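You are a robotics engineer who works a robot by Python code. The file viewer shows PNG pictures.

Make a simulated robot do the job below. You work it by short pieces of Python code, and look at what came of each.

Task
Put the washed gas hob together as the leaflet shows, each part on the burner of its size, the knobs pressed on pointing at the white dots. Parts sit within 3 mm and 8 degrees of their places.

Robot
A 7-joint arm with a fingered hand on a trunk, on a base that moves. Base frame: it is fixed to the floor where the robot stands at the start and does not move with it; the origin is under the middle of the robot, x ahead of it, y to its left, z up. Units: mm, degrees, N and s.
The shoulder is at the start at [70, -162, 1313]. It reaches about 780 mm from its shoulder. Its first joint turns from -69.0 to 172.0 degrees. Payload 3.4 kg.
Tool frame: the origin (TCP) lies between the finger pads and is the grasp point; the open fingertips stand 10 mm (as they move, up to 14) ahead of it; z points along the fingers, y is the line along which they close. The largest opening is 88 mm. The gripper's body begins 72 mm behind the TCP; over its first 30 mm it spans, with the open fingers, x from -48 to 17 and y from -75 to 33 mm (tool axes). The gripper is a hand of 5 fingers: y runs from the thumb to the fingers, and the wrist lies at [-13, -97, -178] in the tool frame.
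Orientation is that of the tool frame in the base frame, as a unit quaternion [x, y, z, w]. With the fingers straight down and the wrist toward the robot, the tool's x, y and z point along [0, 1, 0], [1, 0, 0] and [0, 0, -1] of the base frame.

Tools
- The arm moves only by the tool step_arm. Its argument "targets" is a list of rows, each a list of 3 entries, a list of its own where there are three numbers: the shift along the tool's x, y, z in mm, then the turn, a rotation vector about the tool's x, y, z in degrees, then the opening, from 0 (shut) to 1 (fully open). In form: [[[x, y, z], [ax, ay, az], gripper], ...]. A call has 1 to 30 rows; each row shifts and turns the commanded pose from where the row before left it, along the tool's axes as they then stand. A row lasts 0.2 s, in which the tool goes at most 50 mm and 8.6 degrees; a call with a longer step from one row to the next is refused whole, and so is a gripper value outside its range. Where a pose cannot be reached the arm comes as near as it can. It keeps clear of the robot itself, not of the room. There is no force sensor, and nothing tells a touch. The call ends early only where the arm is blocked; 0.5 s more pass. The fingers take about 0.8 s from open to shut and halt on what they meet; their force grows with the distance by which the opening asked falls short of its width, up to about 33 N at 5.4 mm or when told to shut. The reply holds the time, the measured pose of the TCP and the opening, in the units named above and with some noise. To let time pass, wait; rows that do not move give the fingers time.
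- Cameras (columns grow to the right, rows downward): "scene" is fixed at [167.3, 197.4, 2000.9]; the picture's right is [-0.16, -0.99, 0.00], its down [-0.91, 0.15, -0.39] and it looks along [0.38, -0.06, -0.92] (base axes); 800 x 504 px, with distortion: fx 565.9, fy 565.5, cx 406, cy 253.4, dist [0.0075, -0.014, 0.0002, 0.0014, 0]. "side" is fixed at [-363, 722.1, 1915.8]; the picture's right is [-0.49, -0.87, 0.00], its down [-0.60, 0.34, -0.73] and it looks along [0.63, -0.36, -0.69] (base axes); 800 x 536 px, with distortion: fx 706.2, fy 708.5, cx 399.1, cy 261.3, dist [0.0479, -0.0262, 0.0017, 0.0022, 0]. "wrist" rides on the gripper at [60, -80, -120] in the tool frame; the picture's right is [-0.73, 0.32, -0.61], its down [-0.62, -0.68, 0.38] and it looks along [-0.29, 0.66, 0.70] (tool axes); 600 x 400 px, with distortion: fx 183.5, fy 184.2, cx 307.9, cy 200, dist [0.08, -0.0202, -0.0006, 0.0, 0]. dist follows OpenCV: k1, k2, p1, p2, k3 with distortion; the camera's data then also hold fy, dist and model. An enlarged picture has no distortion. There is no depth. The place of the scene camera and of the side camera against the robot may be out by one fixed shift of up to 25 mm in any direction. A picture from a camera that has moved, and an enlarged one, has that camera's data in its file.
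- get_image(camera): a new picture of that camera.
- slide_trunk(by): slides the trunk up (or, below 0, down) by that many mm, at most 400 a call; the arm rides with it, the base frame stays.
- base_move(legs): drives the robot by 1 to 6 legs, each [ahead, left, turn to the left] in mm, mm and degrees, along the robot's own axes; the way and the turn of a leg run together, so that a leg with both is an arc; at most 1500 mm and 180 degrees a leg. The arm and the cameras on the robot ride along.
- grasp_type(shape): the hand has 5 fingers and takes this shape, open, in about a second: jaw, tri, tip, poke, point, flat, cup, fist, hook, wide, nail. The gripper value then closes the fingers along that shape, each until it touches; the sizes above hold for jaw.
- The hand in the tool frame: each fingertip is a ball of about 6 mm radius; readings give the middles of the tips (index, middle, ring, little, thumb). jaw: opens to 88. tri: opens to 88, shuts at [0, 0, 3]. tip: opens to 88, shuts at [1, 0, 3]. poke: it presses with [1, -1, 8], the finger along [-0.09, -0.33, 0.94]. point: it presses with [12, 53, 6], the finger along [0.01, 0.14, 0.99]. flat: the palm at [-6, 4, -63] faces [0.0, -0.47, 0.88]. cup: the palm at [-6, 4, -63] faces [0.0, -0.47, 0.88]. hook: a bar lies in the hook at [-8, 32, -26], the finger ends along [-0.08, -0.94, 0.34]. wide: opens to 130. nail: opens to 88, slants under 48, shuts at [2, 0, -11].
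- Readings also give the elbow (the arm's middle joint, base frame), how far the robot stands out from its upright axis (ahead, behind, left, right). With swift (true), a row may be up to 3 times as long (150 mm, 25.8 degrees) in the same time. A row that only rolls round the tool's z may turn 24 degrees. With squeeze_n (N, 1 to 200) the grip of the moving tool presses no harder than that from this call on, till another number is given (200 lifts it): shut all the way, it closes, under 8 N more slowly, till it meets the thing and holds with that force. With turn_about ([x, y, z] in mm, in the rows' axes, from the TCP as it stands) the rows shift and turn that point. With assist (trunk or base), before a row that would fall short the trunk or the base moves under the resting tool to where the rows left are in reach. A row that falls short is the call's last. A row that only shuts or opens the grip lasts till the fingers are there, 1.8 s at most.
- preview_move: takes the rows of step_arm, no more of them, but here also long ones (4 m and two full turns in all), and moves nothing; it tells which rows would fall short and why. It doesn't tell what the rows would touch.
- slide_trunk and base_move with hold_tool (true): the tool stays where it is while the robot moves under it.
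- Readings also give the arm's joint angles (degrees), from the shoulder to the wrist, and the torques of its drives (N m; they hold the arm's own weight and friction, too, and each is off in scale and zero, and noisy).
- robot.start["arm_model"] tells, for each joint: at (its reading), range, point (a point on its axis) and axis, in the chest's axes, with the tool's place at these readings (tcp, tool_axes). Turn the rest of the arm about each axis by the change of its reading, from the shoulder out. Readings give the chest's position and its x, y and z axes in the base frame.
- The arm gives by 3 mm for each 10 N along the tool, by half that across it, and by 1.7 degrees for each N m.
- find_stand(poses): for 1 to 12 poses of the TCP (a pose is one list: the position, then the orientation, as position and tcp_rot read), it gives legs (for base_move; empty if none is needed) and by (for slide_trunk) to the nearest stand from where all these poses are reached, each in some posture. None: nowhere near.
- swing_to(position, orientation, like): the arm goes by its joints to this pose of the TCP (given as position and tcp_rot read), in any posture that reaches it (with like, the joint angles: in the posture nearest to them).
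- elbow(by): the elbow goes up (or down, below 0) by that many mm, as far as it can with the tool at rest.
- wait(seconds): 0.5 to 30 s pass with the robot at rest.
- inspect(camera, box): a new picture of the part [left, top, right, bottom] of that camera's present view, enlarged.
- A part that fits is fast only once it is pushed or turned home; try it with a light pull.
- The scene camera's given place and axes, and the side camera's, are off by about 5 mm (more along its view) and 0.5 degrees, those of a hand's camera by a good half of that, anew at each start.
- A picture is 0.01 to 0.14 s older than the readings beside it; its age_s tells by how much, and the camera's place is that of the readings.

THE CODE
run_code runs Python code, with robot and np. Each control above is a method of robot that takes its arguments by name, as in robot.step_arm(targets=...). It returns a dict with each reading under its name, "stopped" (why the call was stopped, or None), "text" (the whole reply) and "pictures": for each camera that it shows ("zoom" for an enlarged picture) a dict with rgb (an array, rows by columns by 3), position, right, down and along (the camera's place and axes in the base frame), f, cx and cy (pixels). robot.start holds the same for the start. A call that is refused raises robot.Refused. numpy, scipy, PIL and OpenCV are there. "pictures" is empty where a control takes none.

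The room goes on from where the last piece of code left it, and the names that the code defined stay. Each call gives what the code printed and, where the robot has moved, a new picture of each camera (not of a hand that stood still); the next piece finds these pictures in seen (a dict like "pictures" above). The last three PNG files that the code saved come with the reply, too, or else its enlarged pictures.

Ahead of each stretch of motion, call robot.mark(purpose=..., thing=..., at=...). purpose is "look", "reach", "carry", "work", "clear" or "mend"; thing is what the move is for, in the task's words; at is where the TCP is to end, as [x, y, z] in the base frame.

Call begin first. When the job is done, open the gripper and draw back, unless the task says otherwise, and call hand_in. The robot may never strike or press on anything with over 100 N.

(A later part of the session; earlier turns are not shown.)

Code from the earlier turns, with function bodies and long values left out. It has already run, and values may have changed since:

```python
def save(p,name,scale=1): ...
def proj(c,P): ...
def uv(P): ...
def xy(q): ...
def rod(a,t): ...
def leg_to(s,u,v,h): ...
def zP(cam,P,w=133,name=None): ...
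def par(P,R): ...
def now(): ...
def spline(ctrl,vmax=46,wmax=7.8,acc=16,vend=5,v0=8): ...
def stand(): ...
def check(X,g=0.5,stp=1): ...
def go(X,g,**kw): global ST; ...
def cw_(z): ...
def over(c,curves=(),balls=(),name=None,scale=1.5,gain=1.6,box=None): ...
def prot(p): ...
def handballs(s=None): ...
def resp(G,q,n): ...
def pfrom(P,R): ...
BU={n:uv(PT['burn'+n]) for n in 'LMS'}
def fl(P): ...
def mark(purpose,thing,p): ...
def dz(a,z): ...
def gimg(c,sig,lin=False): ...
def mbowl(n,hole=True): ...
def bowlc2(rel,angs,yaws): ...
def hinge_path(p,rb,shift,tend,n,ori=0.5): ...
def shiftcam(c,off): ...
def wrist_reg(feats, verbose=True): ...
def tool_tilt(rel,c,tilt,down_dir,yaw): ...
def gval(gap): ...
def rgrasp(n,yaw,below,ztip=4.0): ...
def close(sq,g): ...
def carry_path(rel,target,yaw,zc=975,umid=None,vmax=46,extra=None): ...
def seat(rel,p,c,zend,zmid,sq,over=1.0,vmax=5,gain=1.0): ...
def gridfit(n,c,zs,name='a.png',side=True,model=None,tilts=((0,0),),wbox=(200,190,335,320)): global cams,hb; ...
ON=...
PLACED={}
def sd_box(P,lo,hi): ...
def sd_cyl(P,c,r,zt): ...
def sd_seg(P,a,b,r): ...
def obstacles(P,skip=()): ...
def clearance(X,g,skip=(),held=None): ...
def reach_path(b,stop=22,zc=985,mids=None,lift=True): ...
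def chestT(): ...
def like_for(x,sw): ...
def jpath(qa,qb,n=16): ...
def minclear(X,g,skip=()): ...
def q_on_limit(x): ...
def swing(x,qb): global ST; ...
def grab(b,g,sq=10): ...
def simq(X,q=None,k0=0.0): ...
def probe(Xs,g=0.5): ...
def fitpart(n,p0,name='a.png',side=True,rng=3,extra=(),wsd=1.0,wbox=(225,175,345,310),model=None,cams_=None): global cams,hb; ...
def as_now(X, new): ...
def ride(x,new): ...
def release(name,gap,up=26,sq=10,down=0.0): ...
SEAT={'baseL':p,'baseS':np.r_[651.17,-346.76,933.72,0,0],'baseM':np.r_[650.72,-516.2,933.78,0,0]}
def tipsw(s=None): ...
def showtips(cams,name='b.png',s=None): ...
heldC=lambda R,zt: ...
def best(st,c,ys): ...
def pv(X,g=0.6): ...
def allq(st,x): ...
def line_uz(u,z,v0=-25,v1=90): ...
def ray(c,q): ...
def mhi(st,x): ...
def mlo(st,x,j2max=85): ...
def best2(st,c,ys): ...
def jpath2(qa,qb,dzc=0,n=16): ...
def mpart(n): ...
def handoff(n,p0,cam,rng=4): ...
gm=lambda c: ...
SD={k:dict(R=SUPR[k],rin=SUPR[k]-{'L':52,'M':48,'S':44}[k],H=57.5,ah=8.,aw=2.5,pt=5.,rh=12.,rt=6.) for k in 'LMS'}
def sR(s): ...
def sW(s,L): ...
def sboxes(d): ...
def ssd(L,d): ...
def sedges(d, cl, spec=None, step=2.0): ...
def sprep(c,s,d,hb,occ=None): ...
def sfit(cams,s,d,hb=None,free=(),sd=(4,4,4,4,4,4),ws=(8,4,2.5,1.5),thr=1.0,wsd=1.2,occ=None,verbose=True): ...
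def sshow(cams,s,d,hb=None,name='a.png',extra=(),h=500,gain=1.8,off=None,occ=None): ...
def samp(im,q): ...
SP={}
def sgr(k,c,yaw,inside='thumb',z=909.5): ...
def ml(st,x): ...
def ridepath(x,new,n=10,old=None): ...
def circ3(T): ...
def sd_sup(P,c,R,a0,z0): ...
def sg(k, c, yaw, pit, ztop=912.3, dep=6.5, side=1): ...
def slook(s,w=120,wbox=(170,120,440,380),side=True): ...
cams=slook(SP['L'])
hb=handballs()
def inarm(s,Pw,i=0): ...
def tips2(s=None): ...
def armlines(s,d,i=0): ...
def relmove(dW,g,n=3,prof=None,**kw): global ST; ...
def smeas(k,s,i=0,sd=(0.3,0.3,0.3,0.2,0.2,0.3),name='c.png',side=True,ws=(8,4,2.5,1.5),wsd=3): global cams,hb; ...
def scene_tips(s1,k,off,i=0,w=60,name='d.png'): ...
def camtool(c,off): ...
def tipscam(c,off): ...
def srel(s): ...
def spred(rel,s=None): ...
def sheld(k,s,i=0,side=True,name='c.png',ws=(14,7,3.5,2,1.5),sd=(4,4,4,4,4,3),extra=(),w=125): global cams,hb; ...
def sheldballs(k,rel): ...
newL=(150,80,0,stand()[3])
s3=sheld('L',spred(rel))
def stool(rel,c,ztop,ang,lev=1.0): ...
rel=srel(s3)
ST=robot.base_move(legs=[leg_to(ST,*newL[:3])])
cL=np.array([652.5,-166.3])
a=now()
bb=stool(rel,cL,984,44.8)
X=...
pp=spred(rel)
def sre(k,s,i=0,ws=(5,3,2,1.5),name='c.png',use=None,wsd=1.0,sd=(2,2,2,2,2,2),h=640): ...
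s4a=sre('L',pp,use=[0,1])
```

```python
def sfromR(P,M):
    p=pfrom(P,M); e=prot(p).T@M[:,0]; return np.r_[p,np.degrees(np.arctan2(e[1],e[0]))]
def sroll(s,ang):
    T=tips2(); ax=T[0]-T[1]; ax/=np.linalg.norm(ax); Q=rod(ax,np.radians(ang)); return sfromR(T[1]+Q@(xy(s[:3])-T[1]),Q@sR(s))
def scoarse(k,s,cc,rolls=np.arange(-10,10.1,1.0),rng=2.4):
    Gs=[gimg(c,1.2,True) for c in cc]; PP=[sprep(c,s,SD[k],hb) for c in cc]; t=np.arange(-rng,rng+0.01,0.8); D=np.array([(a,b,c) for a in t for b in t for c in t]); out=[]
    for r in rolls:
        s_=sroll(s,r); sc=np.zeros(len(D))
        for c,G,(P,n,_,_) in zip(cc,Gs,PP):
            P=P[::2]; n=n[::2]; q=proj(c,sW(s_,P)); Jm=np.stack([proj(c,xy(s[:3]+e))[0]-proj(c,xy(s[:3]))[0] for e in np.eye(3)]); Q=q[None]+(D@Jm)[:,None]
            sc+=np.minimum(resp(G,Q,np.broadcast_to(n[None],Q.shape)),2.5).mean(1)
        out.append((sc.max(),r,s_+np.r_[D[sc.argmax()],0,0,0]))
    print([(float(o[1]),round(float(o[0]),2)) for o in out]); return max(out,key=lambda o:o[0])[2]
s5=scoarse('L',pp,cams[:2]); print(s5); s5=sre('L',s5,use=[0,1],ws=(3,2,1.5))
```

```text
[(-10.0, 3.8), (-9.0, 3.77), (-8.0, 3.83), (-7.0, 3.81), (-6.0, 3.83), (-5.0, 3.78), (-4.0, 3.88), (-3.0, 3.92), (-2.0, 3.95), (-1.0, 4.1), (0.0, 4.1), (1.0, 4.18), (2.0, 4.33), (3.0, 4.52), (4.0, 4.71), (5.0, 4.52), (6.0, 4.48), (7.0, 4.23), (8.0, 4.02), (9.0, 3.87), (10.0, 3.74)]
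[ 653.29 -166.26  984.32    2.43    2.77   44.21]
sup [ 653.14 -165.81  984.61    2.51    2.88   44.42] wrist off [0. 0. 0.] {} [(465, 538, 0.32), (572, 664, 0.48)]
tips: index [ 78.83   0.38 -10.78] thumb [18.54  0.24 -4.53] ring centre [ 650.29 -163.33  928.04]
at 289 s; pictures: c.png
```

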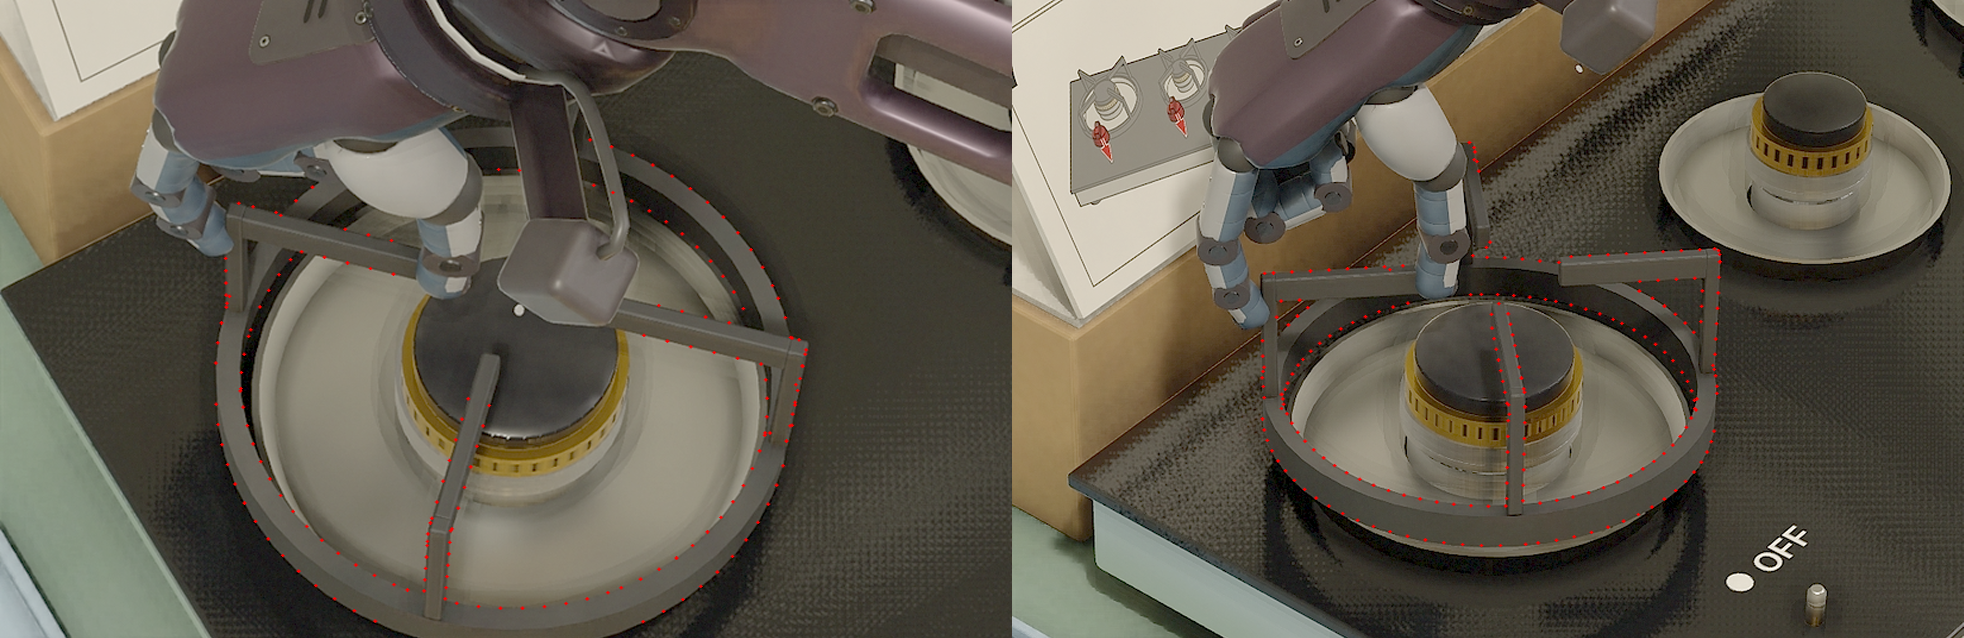

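```python
cams=slook(s5,w=125); s6=sre('L',s5,use=[0,1],ws=(3,2,1.5))
rel=srel(s6); a=now(); bb=stool(rel,cL,980.5,44.8); print(bb-a)
X=np.array([a+(bb-a)*t for t in (0,0.2,0.55,0.85,1.0)]); X[:,2]=a[2]+(bb[2]-a[2])*np.array([0,0.1,0.4,0.8,1])
go(X,0,squeeze_n=16)
pp=spred(rel); cams=slook(pp,w=125); hb=handballs()
s7=sre('L',scoarse('L',pp,cams[:2],rolls=np.arange(-6,6.1,1)),use=[0,1],ws=(3,2,1.5))
```

```text
sup [ 653.15 -165.81  984.61    2.5     2.86   44.42] wrist off [0. 0. 0.] {} [(465, 538, 0.33), (575, 664, 0.47)]
tips: index [ 78.82   0.38 -10.79] thumb [18.54  0.24 -4.52] ring centre [ 650.32 -163.33  928.03]
[-0.61 -0.49 -3.91 -0.11 -0.27 -3.82]
t 290.3 at [ 685.85 -130.41  975.7    45.1     7.39   -4.41] err [-1.61  0.26  0.51  0.24  0.16  0.56] w 44.6 q [69.5, 54.9, -70.7, 96.7, 77.8, -63.6, -7.3]
tips [[0.9, 29.7, 2.6], [-6.9, -2.6, -49.0], [0.9, -30.9, 3.7]]
[(-6.0, 4.1), (-5.0, 4.26), (-4.0, 4.31), (-3.0, 4.45), (-2.0, 4.6), (-1.0, 4.77), (0.0, 4.62), (1.0, 4.58), (2.0, 4.31), (3.0, 4.17), (4.0, 4.05), (5.0, 3.82), (6.0, 3.77)]
sup [ 650.8  -165.19  981.16   -0.67   -0.46   44.92] wrist off [0. 0. 0.] {} [(394, 526, 0.5), (547, 649, 0.32)]
tips: index [ 76.89  -1.13 -11.45] thumb [16.61 -1.39 -5.21] ring centre [ 651.26 -165.86  924.46]
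at 290 s; pictures: scene, wrist, side, c.png
```

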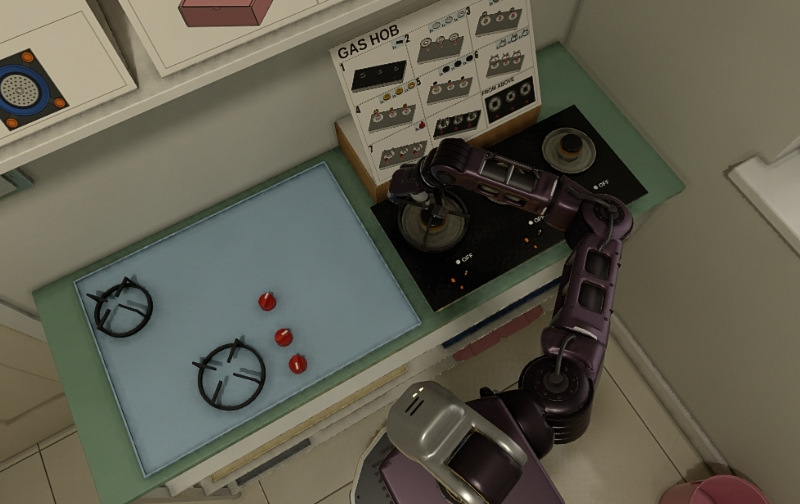

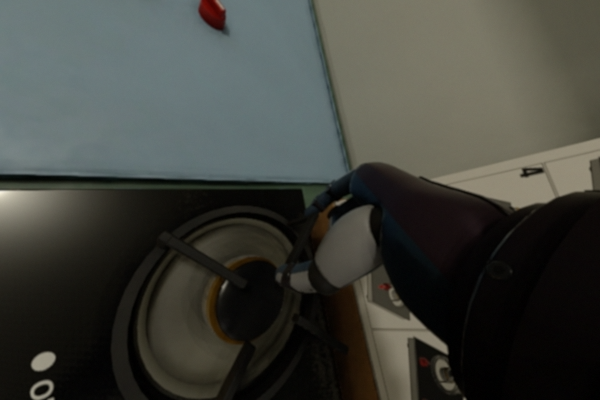

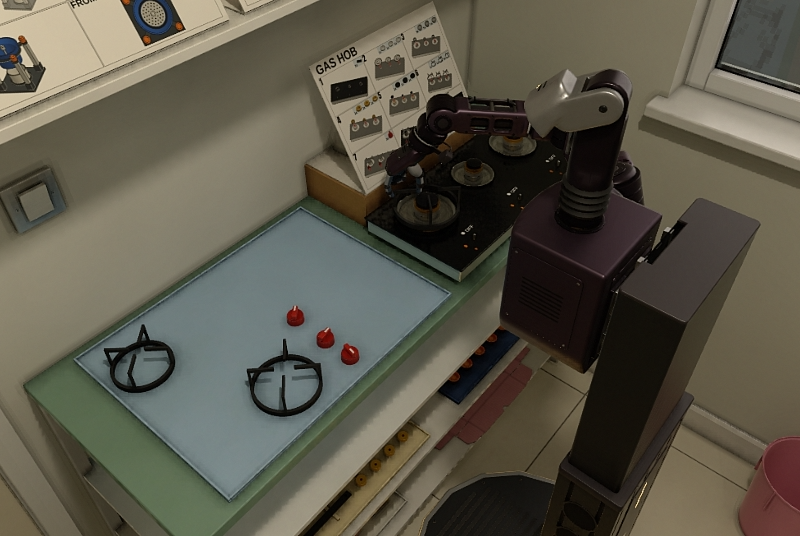

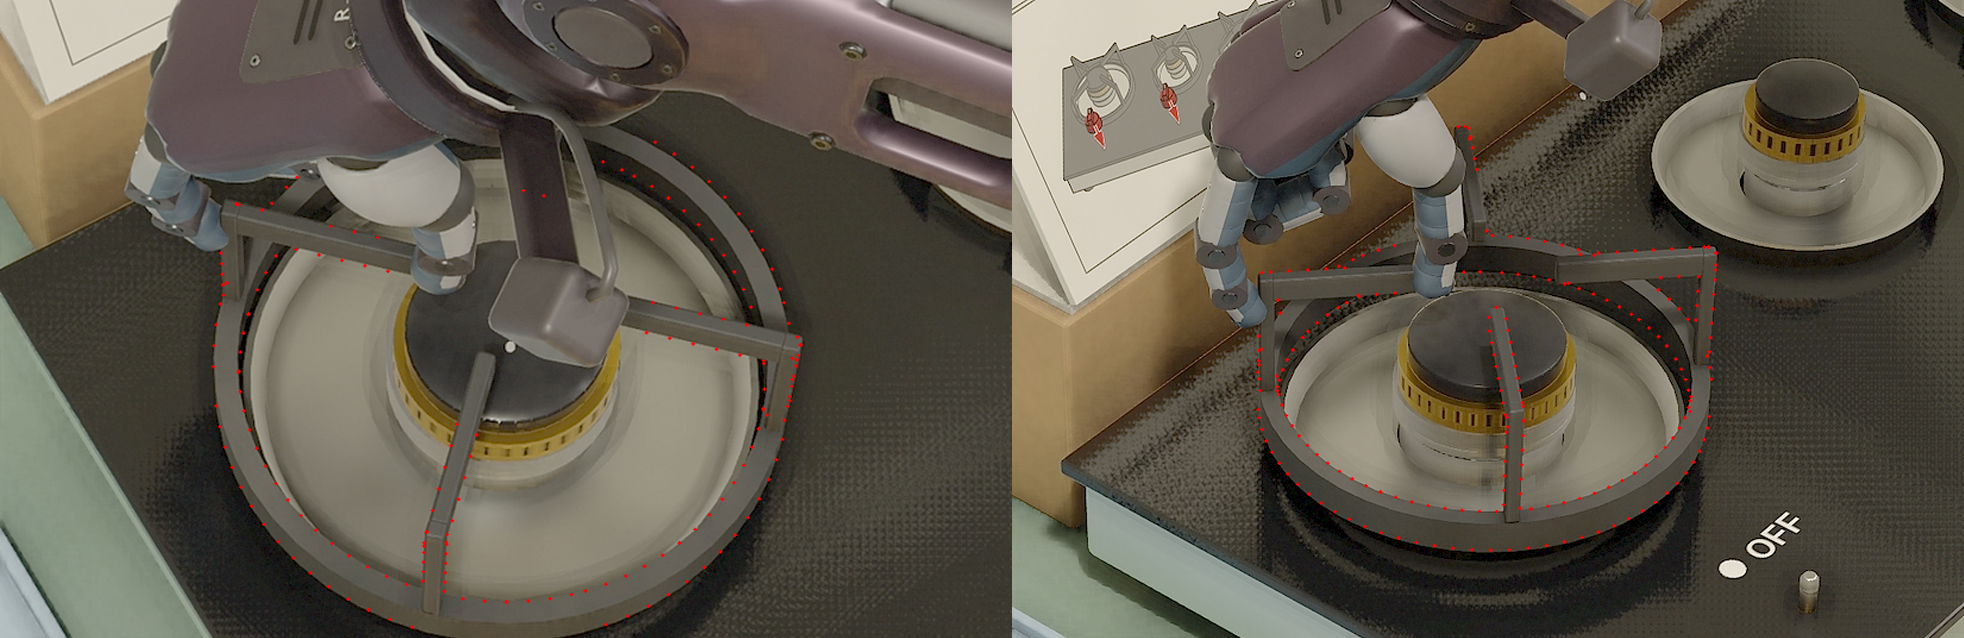

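```python
rel=srel(s7); a=now(); bb=stool(rel,[652.7,-166.3],971.5,44.8,lev=0.7); print(bb-a)
X=np.array([a+(bb-a)*t for t in (0,0.7,1.0,1.0,1.0)]); X[:,2]=a[2]+(bb[2]-a[2])*np.array([0,0.1,0.3,0.65,1])
go(X,0,squeeze_n=16); print(ST['joint torques'])
pp=spred(rel); print(pp); cams=slook(pp,w=125); hb=handballs()
s8=sre('L',scoarse('L',pp,cams[:2],rolls=np.arange(-5,5.1,1)),use=[0,1],ws=(3,2,1.5))
```

```text
[ 1.8  -0.94 -9.57 -0.05 -0.11  0.57]
t 291.5 at [ 687.51 -130.82  966.6    45.03    7.16   -4.36] err [-0.14  0.53  0.47 -0.03 -0.13 -0.52] w 44.6 q [68.4, 54.5, -70.8, 95.6, 77.5, -62.3, -8.2]
tips [[0.9, 29.7, 2.6], [-6.9, -2.6, -49.0], [0.9, -30.9, 3.7]]
[12.17, 2.13, 6.1, 0.53, -0.06, 0.35, 0.07]
[ 652.4  -165.57  971.86   -0.47   -0.59   44.84]
[(-5.0, 4.28), (-4.0, 4.34), (-3.0, 4.46), (-2.0, 4.48), (-1.0, 4.76), (0.0, 4.9), (1.0, 4.81), (2.0, 4.57), (3.0, 4.32), (4.0, 3.91), (5.0, 3.71)]
sup [ 653.46 -167.36  969.93   -0.42   -0.4    44.92] wrist off [0. 0. 0.] {} [(432, 524, 0.32), (547, 650, 0.49)]
tips: index [77.69 -0.03 -9.94] thumb [17.4  -0.21 -3.71] ring centre [ 653.86 -167.78  913.23]
at 292 s; pictures: scene, wrist, side, c.png
```

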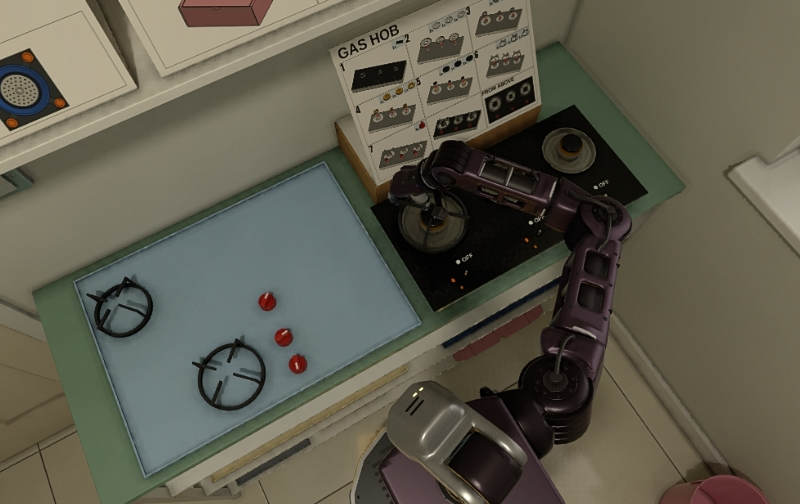

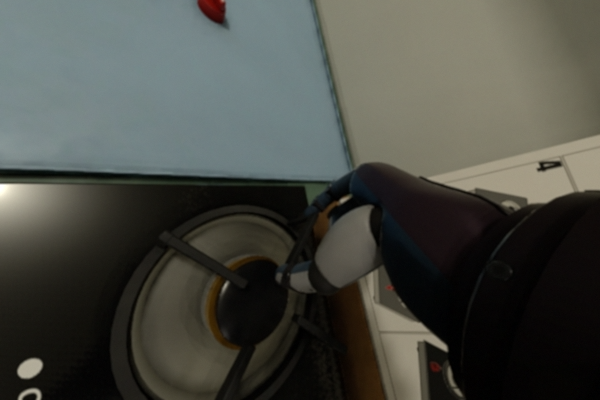

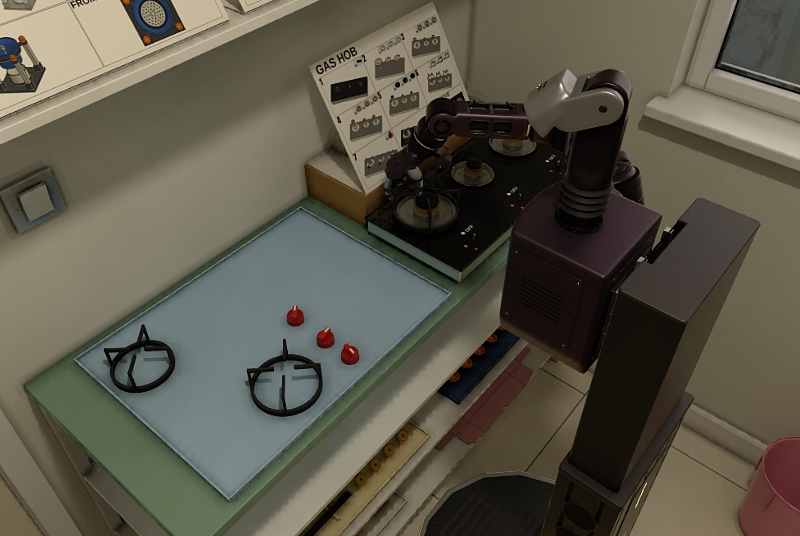

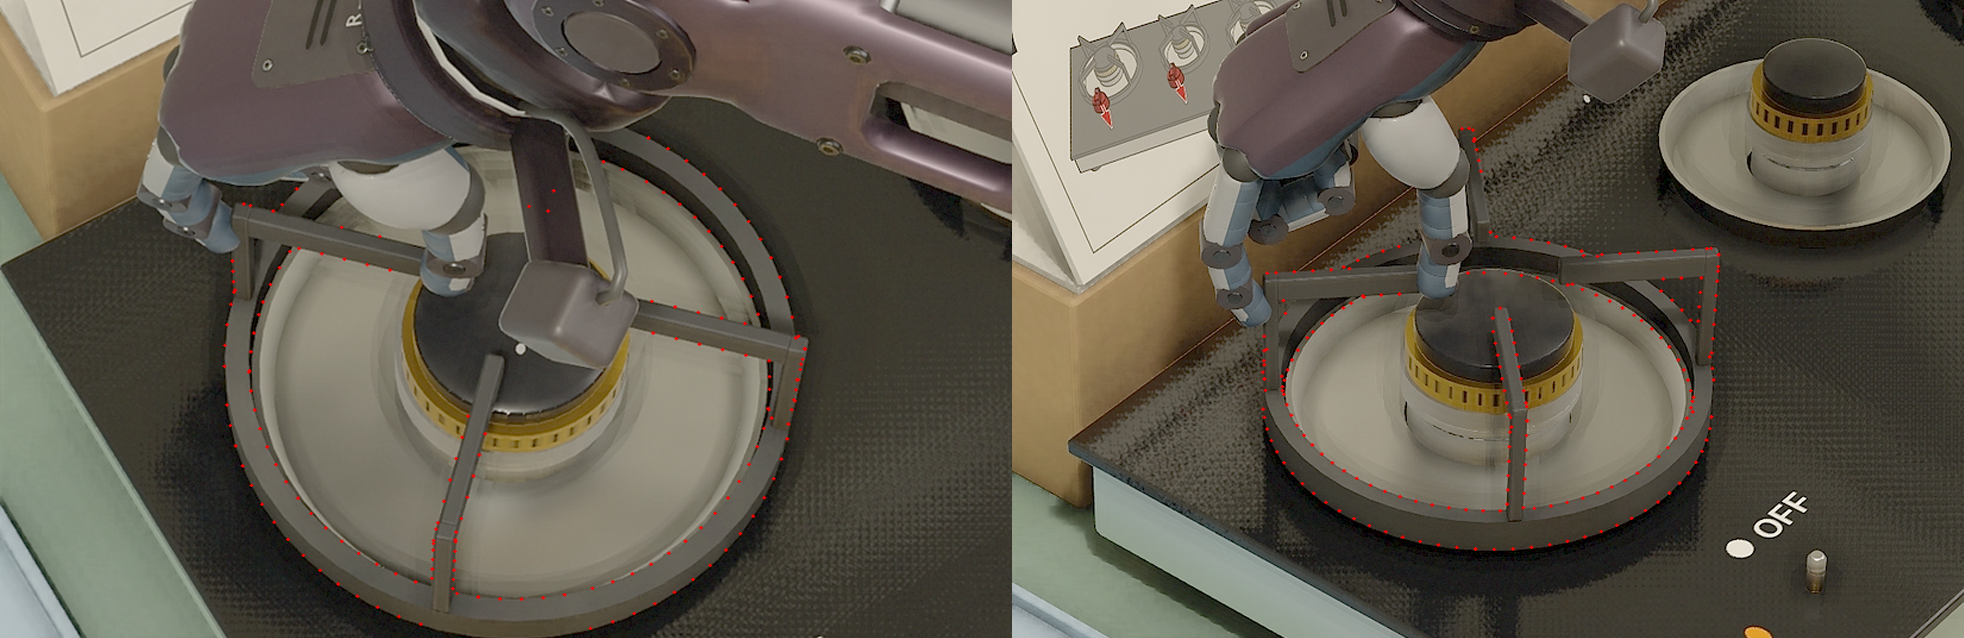

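```python
a=now(); d=np.r_[-0.9,0.9,-5.6,0,0,0]
go(np.array([a,a+d*np.r_[1,1,0.5,1,1,1],a+d]),0,squeeze_n=16); print(ST['joint torques'])
pp=np.r_[652.7,-166.4,964.8,0,0,44.9]; cams=slook(pp,w=125); hb=handballs()
s9=sre('L',pp,use=[0,1],ws=(5,3,2,1.5))
```

```text
t 292.2 at [ 686.24 -130.23  961.     45.01    7.07   -4.23] err [-0.37 -0.31  0.   -0.01 -0.08  0.13] w 44.6 q [67.7, 54.5, -71.0, 95.7, 77.0, -61.7, -8.0]
tips [[0.9, 29.7, 2.6], [-6.9, -2.6, -49.0], [0.9, -30.9, 3.7]]
[11.13, 2.09, 6.01, 0.5, -0.02, 0.41, -0.03]
sup [ 652.34 -165.7   965.44   -0.28   -0.26   44.92] wrist off [0. 0. 0.] {} [(425, 511, 0.32), (483, 645, 0.35)]
tips: index [ 77.66  -0.12 -10.67] thumb [17.37 -0.35 -4.4 ] ring centre [ 652.6  -165.98  908.74]
at 292 s; pictures: scene, wrist, side, c.png
```

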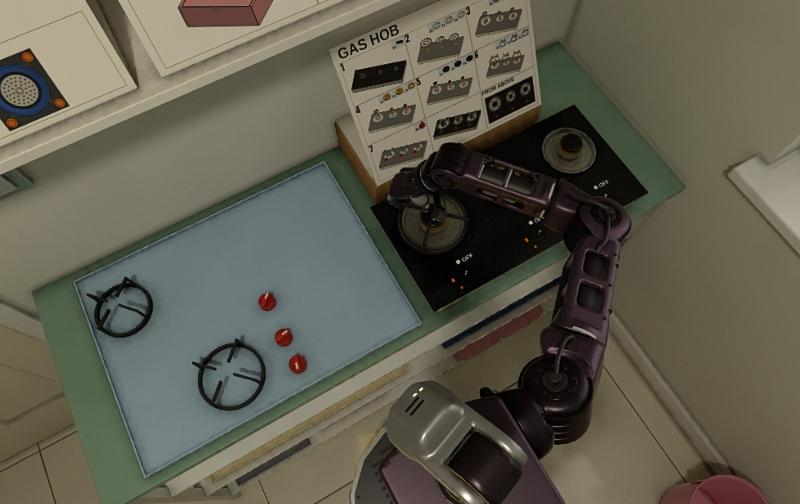

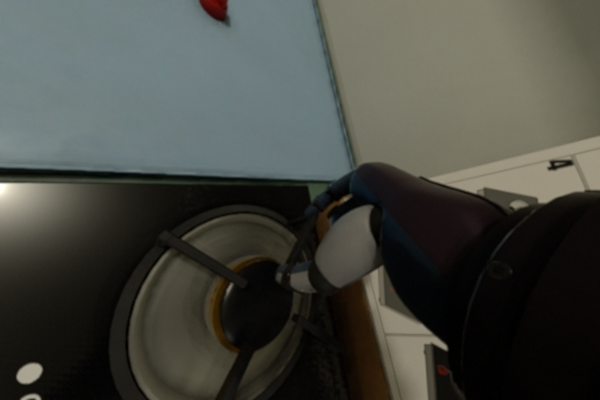

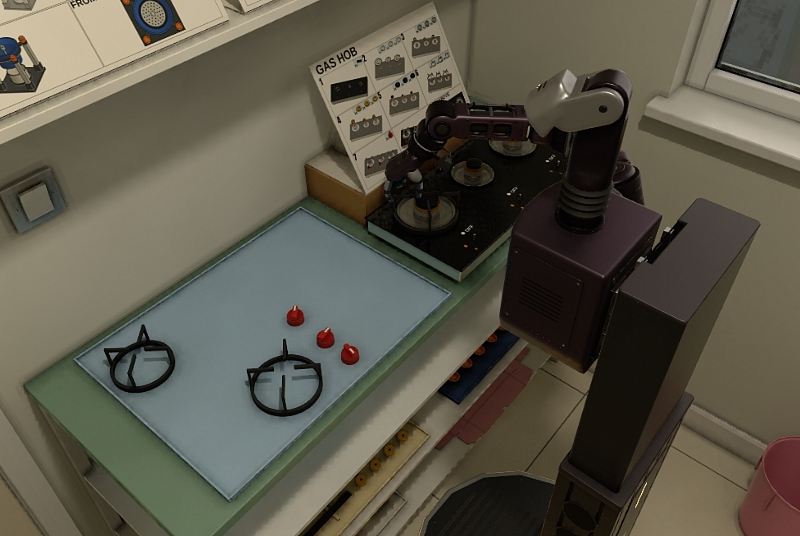

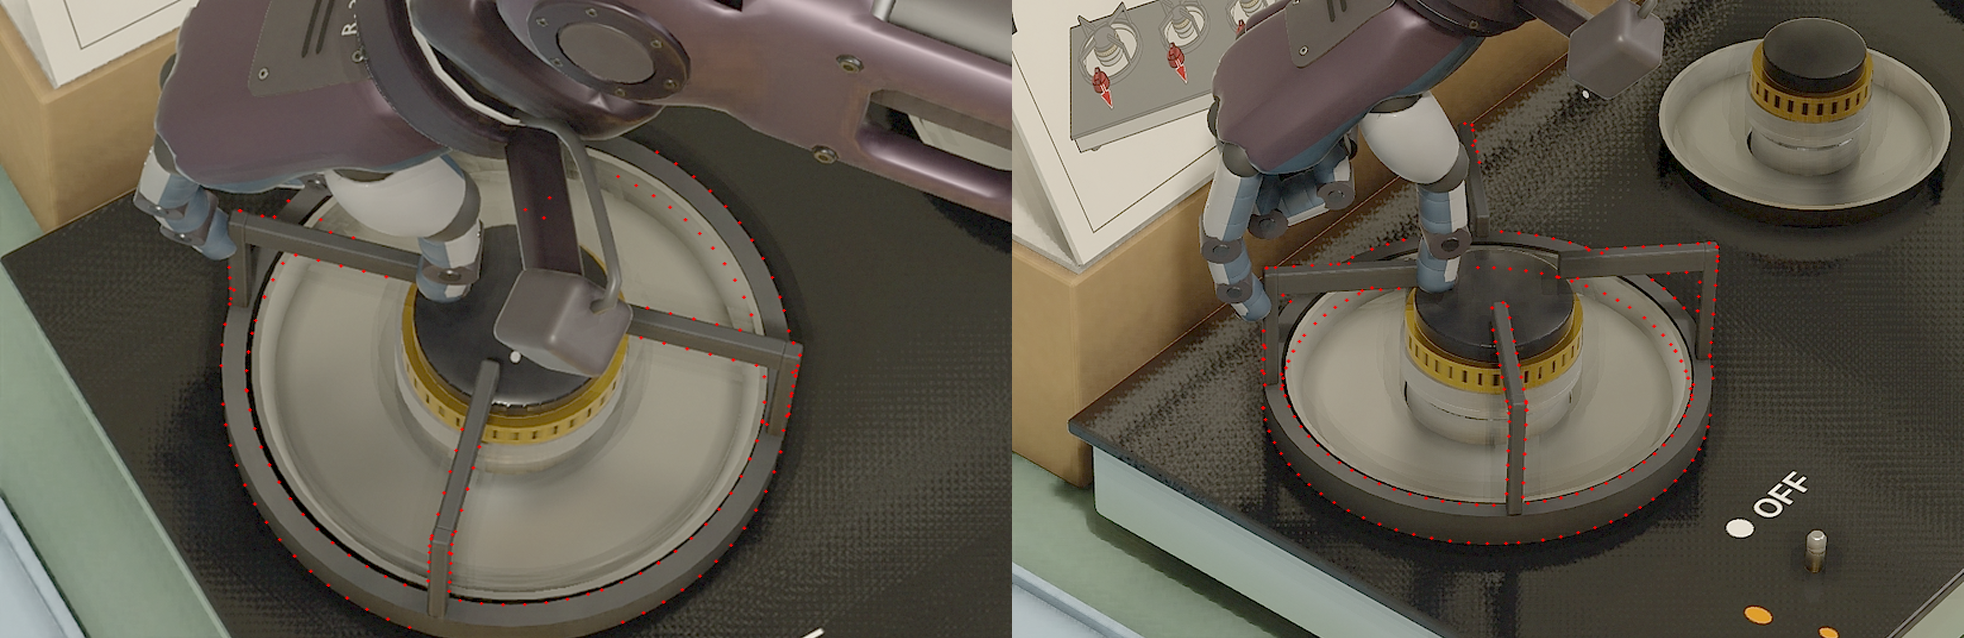

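```python
release('large pan support',62,up=42,sq=16,down=0.5)
def sseat(k,s0,name='c.png',h=640):
    global cams,hb
    cams=slook(s0,w=115); hb=handballs()
    occ=lambda c,W: ~((np.linalg.norm(W[:,:2]-xy(s0[:3])[:2],axis=1)<SD[k]['R']-3)&(W[:,2]<s0[2]-44))
    s1,_=sfit(cams[:2],s0,SD[k],hb,sd=(2,2,2,2,2,2),ws=(5,3,2,1.5),thr=0.6,occ=occ)
    ims=[over(c,[sW(s1,sprep(c,s1,SD[k],hb,occ)[0][::3])],scale=h/c['rgb'].shape[0],gain=2.0)[:h-2] for c in cams[:2]]
    save(np.hstack(ims)[:,:1990],name); print('off burner centre',s1[:2]-np.array(BU[k][:2])); return s1
SEAT['supL']=sseat('L',np.r_[652.5,-166,964.8,0,0,44.9]); ON['supL']=False; PLACED['supL']=1
z0=stand()[3]
for st in [(170,230,0,z0),(160,260,0,z0),(140,260,0,z0),(160,220,6,z0),(130,240,6,z0),(150,300,0,z0)]:
    b=sg('M',SP['M'],SP['M'][5],5); print(st,mlo(st,b),mlo(st,dz(b,130)))
for st in [(135,0,0,z0),(150,20,0,z0),(170,20,0,z0),(150,-30,0,z0)]:
    b=sg('M',BU['M'],-45.2,5,964.9); print(st,mlo(st,b),mlo(st,dz(b,70)))
```

```text
t 294.9 at [ 687.99 -130.68 1002.     45.01    7.07   -4.23] err  w 65.4 q [71.8, 54.9, -68.8, 97.0, 79.8, -67.1, -7.4]
tips [[0.0, 36.3, 3.8], [-6.3, -3.2, -39.4], [-0.3, -37.5, 2.6]]
sup [ 652.52 -166.22  965.19   -0.09   -0.05   44.79] wrist off [0. 0. 0.] {} [(384, 415, 0.47), (402, 458, 0.45)]
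off burner centre [0.59 0.07]
(170, 230, 0, np.float64(1215.7)) (29, [88, 7, -112, 99, 53, -50, 65]) (30, [109, 8, -110, 104, 75, -50, 60])
(160, 260, 0, np.float64(1215.7)) (32, [88, 12, -112, 101, 53, -48, 62]) (32, [109, 13, -111, 106, 76, -48, 57])
(140, 260, 0, np.float64(1215.7)) (34, [87, 12, -112, 96, 56, -46, 57]) (34, [109, 12, -111, 102, 79, -47, 52])
(160, 220, 6, np.float64(1215.7)) (30, [91, 11, -116, 100, 53, -47, 70]) (31, [113, 12, -116, 105, 76, -46, 63])
(130, 240, 6, np.float64(1215.7)) (33, [87, 16, -112, 96, 56, -47, 58]) (33, [109, 16, -113, 101, 78, -48, 54])
(150, 300, 0, np.float64(1215.7)) (34, [88, 19, -112, 104, 53, -47, 57]) (33, [110, 20, -113, 109, 77, -46, 53])
(135, 0, 0, np.float64(1215.7)) (32, [92, 62, -113, 53, 81, -49, 45]) (23, [104, 63, -116, 55, 82, -57, 42])
(150, 20, 0, np.float64(1215.7)) (31, [92, 64, -113, 51, 83, -48, 41]) (24, [105, 66, -117, 54, 84, -56, 39])
(170, 20, 0, np.float64(1215.7)) (31, [95, 69, -116, 59, 80, -48, 45]) (24, [110, 70, -122, 62, 82, -56, 42])
(150, -30, 0, np.float64(1215.7)) (29, [97, 67, -118, 67, 73, -51, 57]) (21, [110, 68, -122, 70, 76, -59, 53])
at 295 s; pictures: scene, wrist, side, c.png
```

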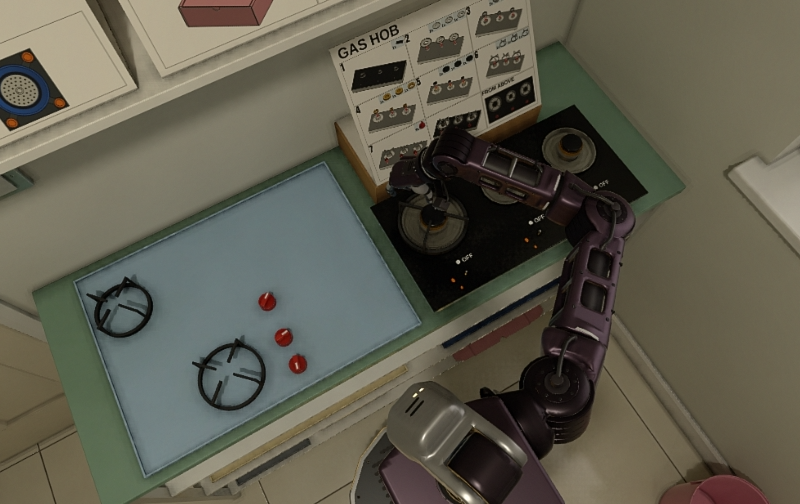

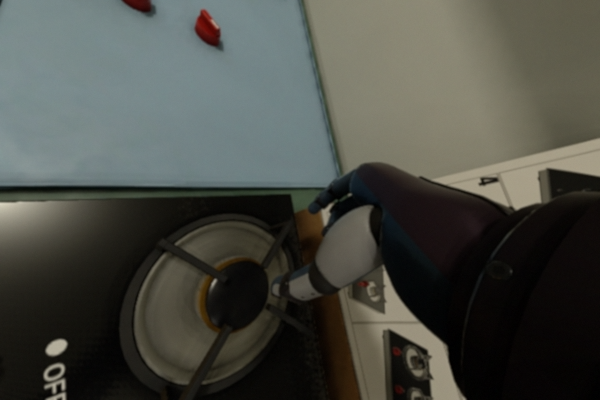

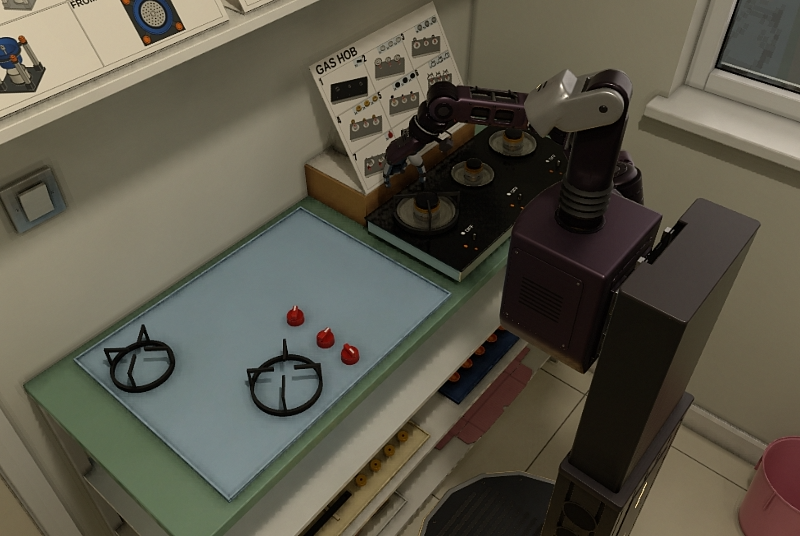

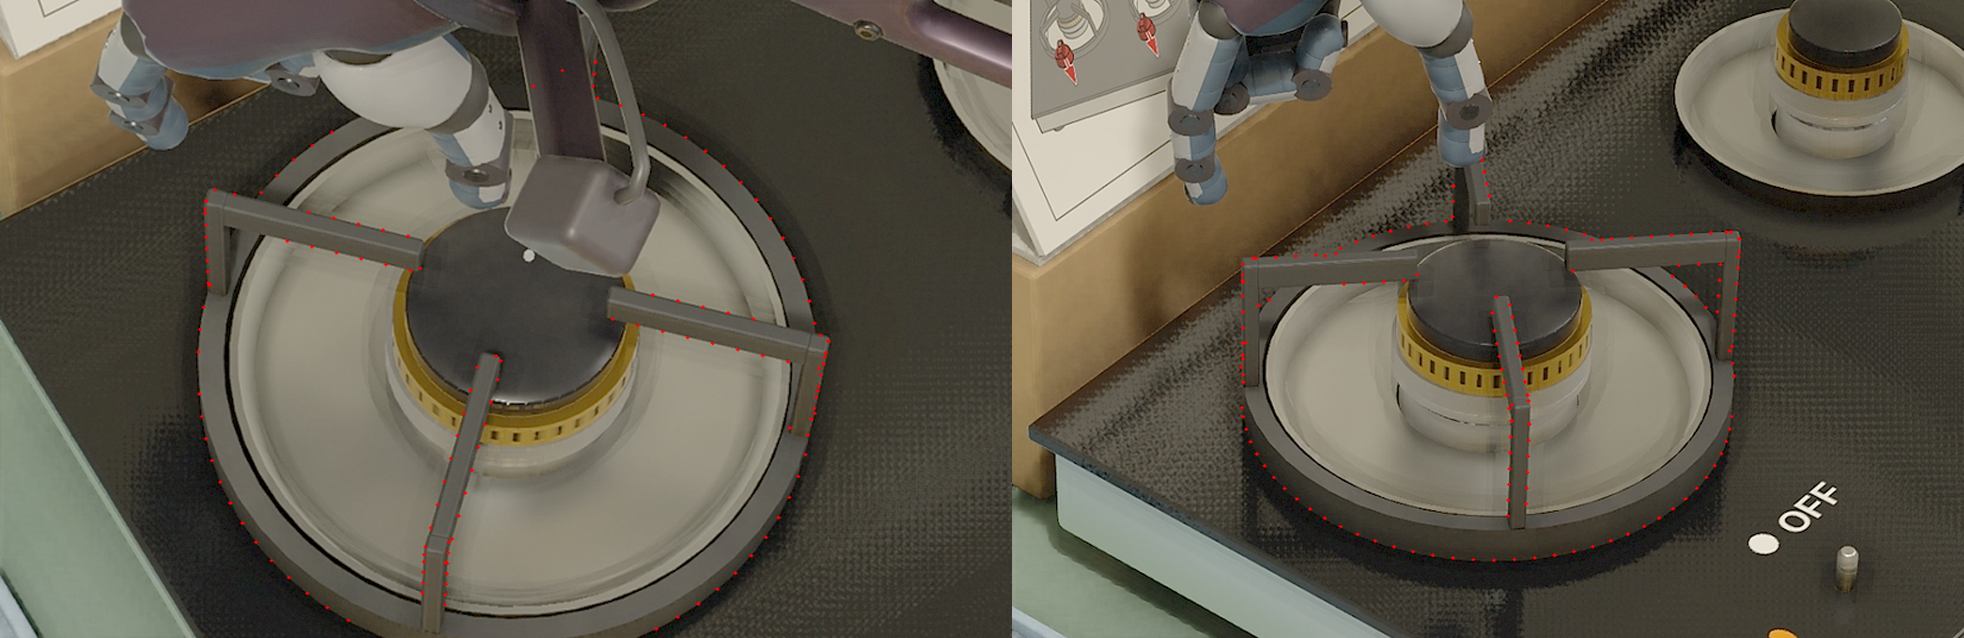

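```python
b=sg('M',SP['M'],SP['M'][5],6); print(b)
new=(158,245,0,z0); print(minclear(ridepath(now(),new),gval(62)),mlo(new,b))
mark('reach','medium pan support',b)
ST=robot.base_move(legs=[leg_to(ST,*new[:3])]); print(ST['stopped'],ST['time'],now(),stand())
a=now()
X=spline([a,np.r_[a[0]*0.6+b[0]*0.4,a[1]*0.55+b[1]*0.45,1000,(a[3:]+b[3:])/2],np.r_[b[0]+4,b[1]-20,975,b[3:]],dz(b,42),dz(b,24)],vend=4)
g=np.linspace(gval(62),gval(59),len(X)-1); check(X,g); clearance(X,g)
go(X,gval(59))
def smeas(k,s,i=0,sd=(0.3,0.3,0.3,0.2,0.2,0.3),name='c.png',side=True,ws=(8,4,2.5,1.5),wsd=3,w=60):
    global cams,hb
    cams=slook(s,side=side); hb=handballs(); s1,_=sfit(cams,s,SD[k],hb,sd=sd,wsd=wsd,ws=ws); off=sfit.off
    Tw=tipscam(cams[-1],off); T=inarm(s1,Tw,i); print('tips in arm frame: index',T[0],'thumb',T[1])
    Pc=Tw.mean(0)-[0,0,3]; M=rod([0,0,1],np.pi/2*i); r=np.linspace(0,SD[k]['R']+22,40); o=np.argsort(T[:,0]); zz=np.interp(r,T[o,0],T[o,2])
    ims=[over(c,armlines(s1,SD[k],i)+[sW(s1,np.c_[r,r*0,zz]@M.T)],balls=list(Tw),scale=620/c['rgb'].shape[0],gain=1.9)[:616] for c in (zP('scene',Pc,w),zP('side',Pc,66))]
    save(np.hstack(ims),name); return s1,off,T
s1,off,T=smeas('M',SP['M'])
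```

```text
[610.17 370.28 905.92  45.34   6.     0.  ]
(24, 'psupL') (31, [88, 9, -112, 97, 56, -49, 60])
None 296.5 [ 693.1    34.95 1001.3    45.16    6.99   -4.08] (np.float64(157.34159218893754), np.float64(238.44459181841404), np.float64(-0.06484773146569012), np.float64(1215.2))
rows 11 margins [23, 23, 23, 22, 21, 20, 19, 18, 18, 18, 19, 20]
every row is in reach
clear [((8, 11.0), 'supM')]
t 299.6 at [609.52 370.54 928.4   45.43   6.07  -0.11] err [-0.65  0.27 -1.52  0.09  0.07 -0.11] w 62.1 q [74.2, 11.3, -90.6, 98.5, 52.0, -66.5, 46.8]
tips [[-0.5, 35.2, 4.8], [-7.5, -2.9, -39.2], [0.5, -36.2, 3.1]]
sup [580.02 340.59 912.36  -0.01  -0.07  45.35] wrist off [-1.64 -0.55  1.13] {} [(369, 450, 0.29), (545, 584, 0.31), (468, 526, 0.47)]
tips in arm frame: index [78.37 -2.15  7.34] thumb [ 7.52 -1.2  16.35]
at 300 s; pictures: scene, wrist, side, c.png
```

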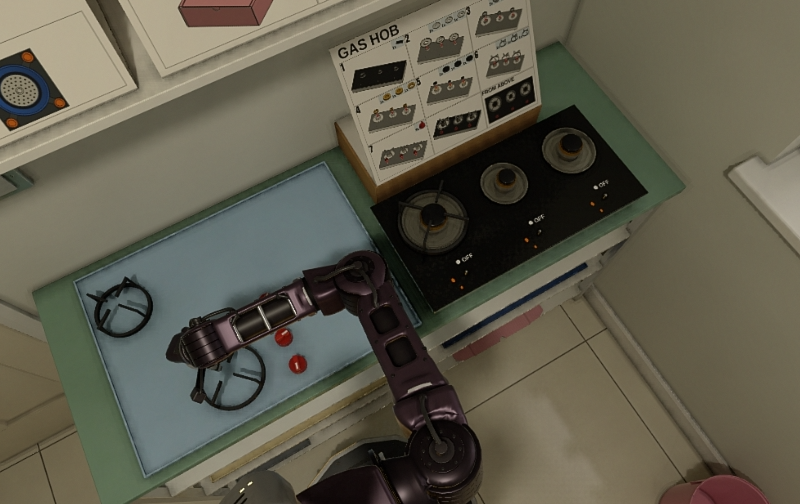

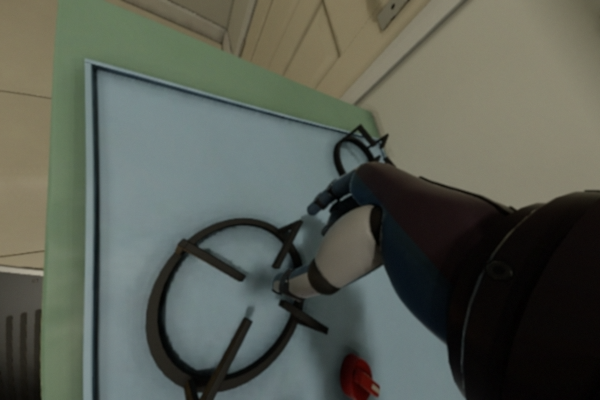

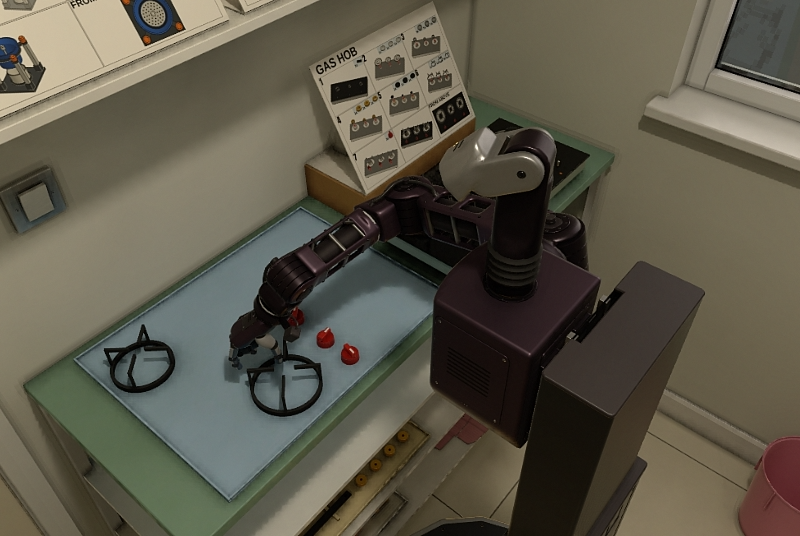

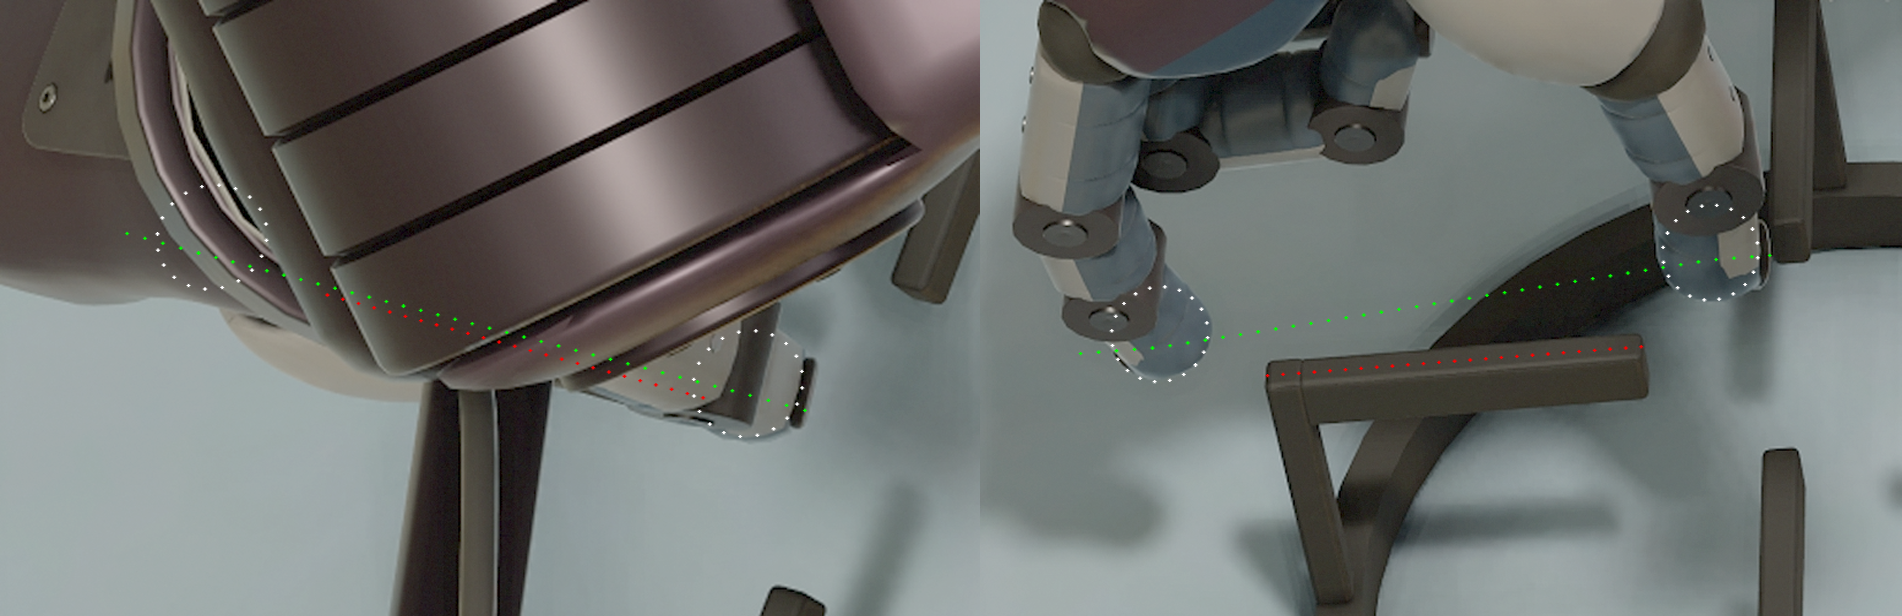

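```python
relmove(sR(s1)@np.array([-0.9,1.5,-22.8]),gval(59),prof=[(0.6,0.2),(1,0.5),(1,0.82),(1,1)])
s1,off,T=smeas('M',SP['M'])
```

```text
t 300.8 [606.4  372.47 906.4   45.43   6.29  -0.16] w 62.1 None [[-0.5, 35.2, 4.8], [0.5, -36.2, 3.1]]
sup [580.02 340.6  912.37  -0.02  -0.08  45.37] wrist off [-1.41 -0.31  0.77] {} [(319, 398, 0.28), (508, 546, 0.31), (431, 476, 0.45)]
tips in arm frame: index [ 77.12   0.24 -15.09] thumb [ 6.28  1.17 -5.95]
at 301 s; pictures: scene, wrist, side, c.png
```

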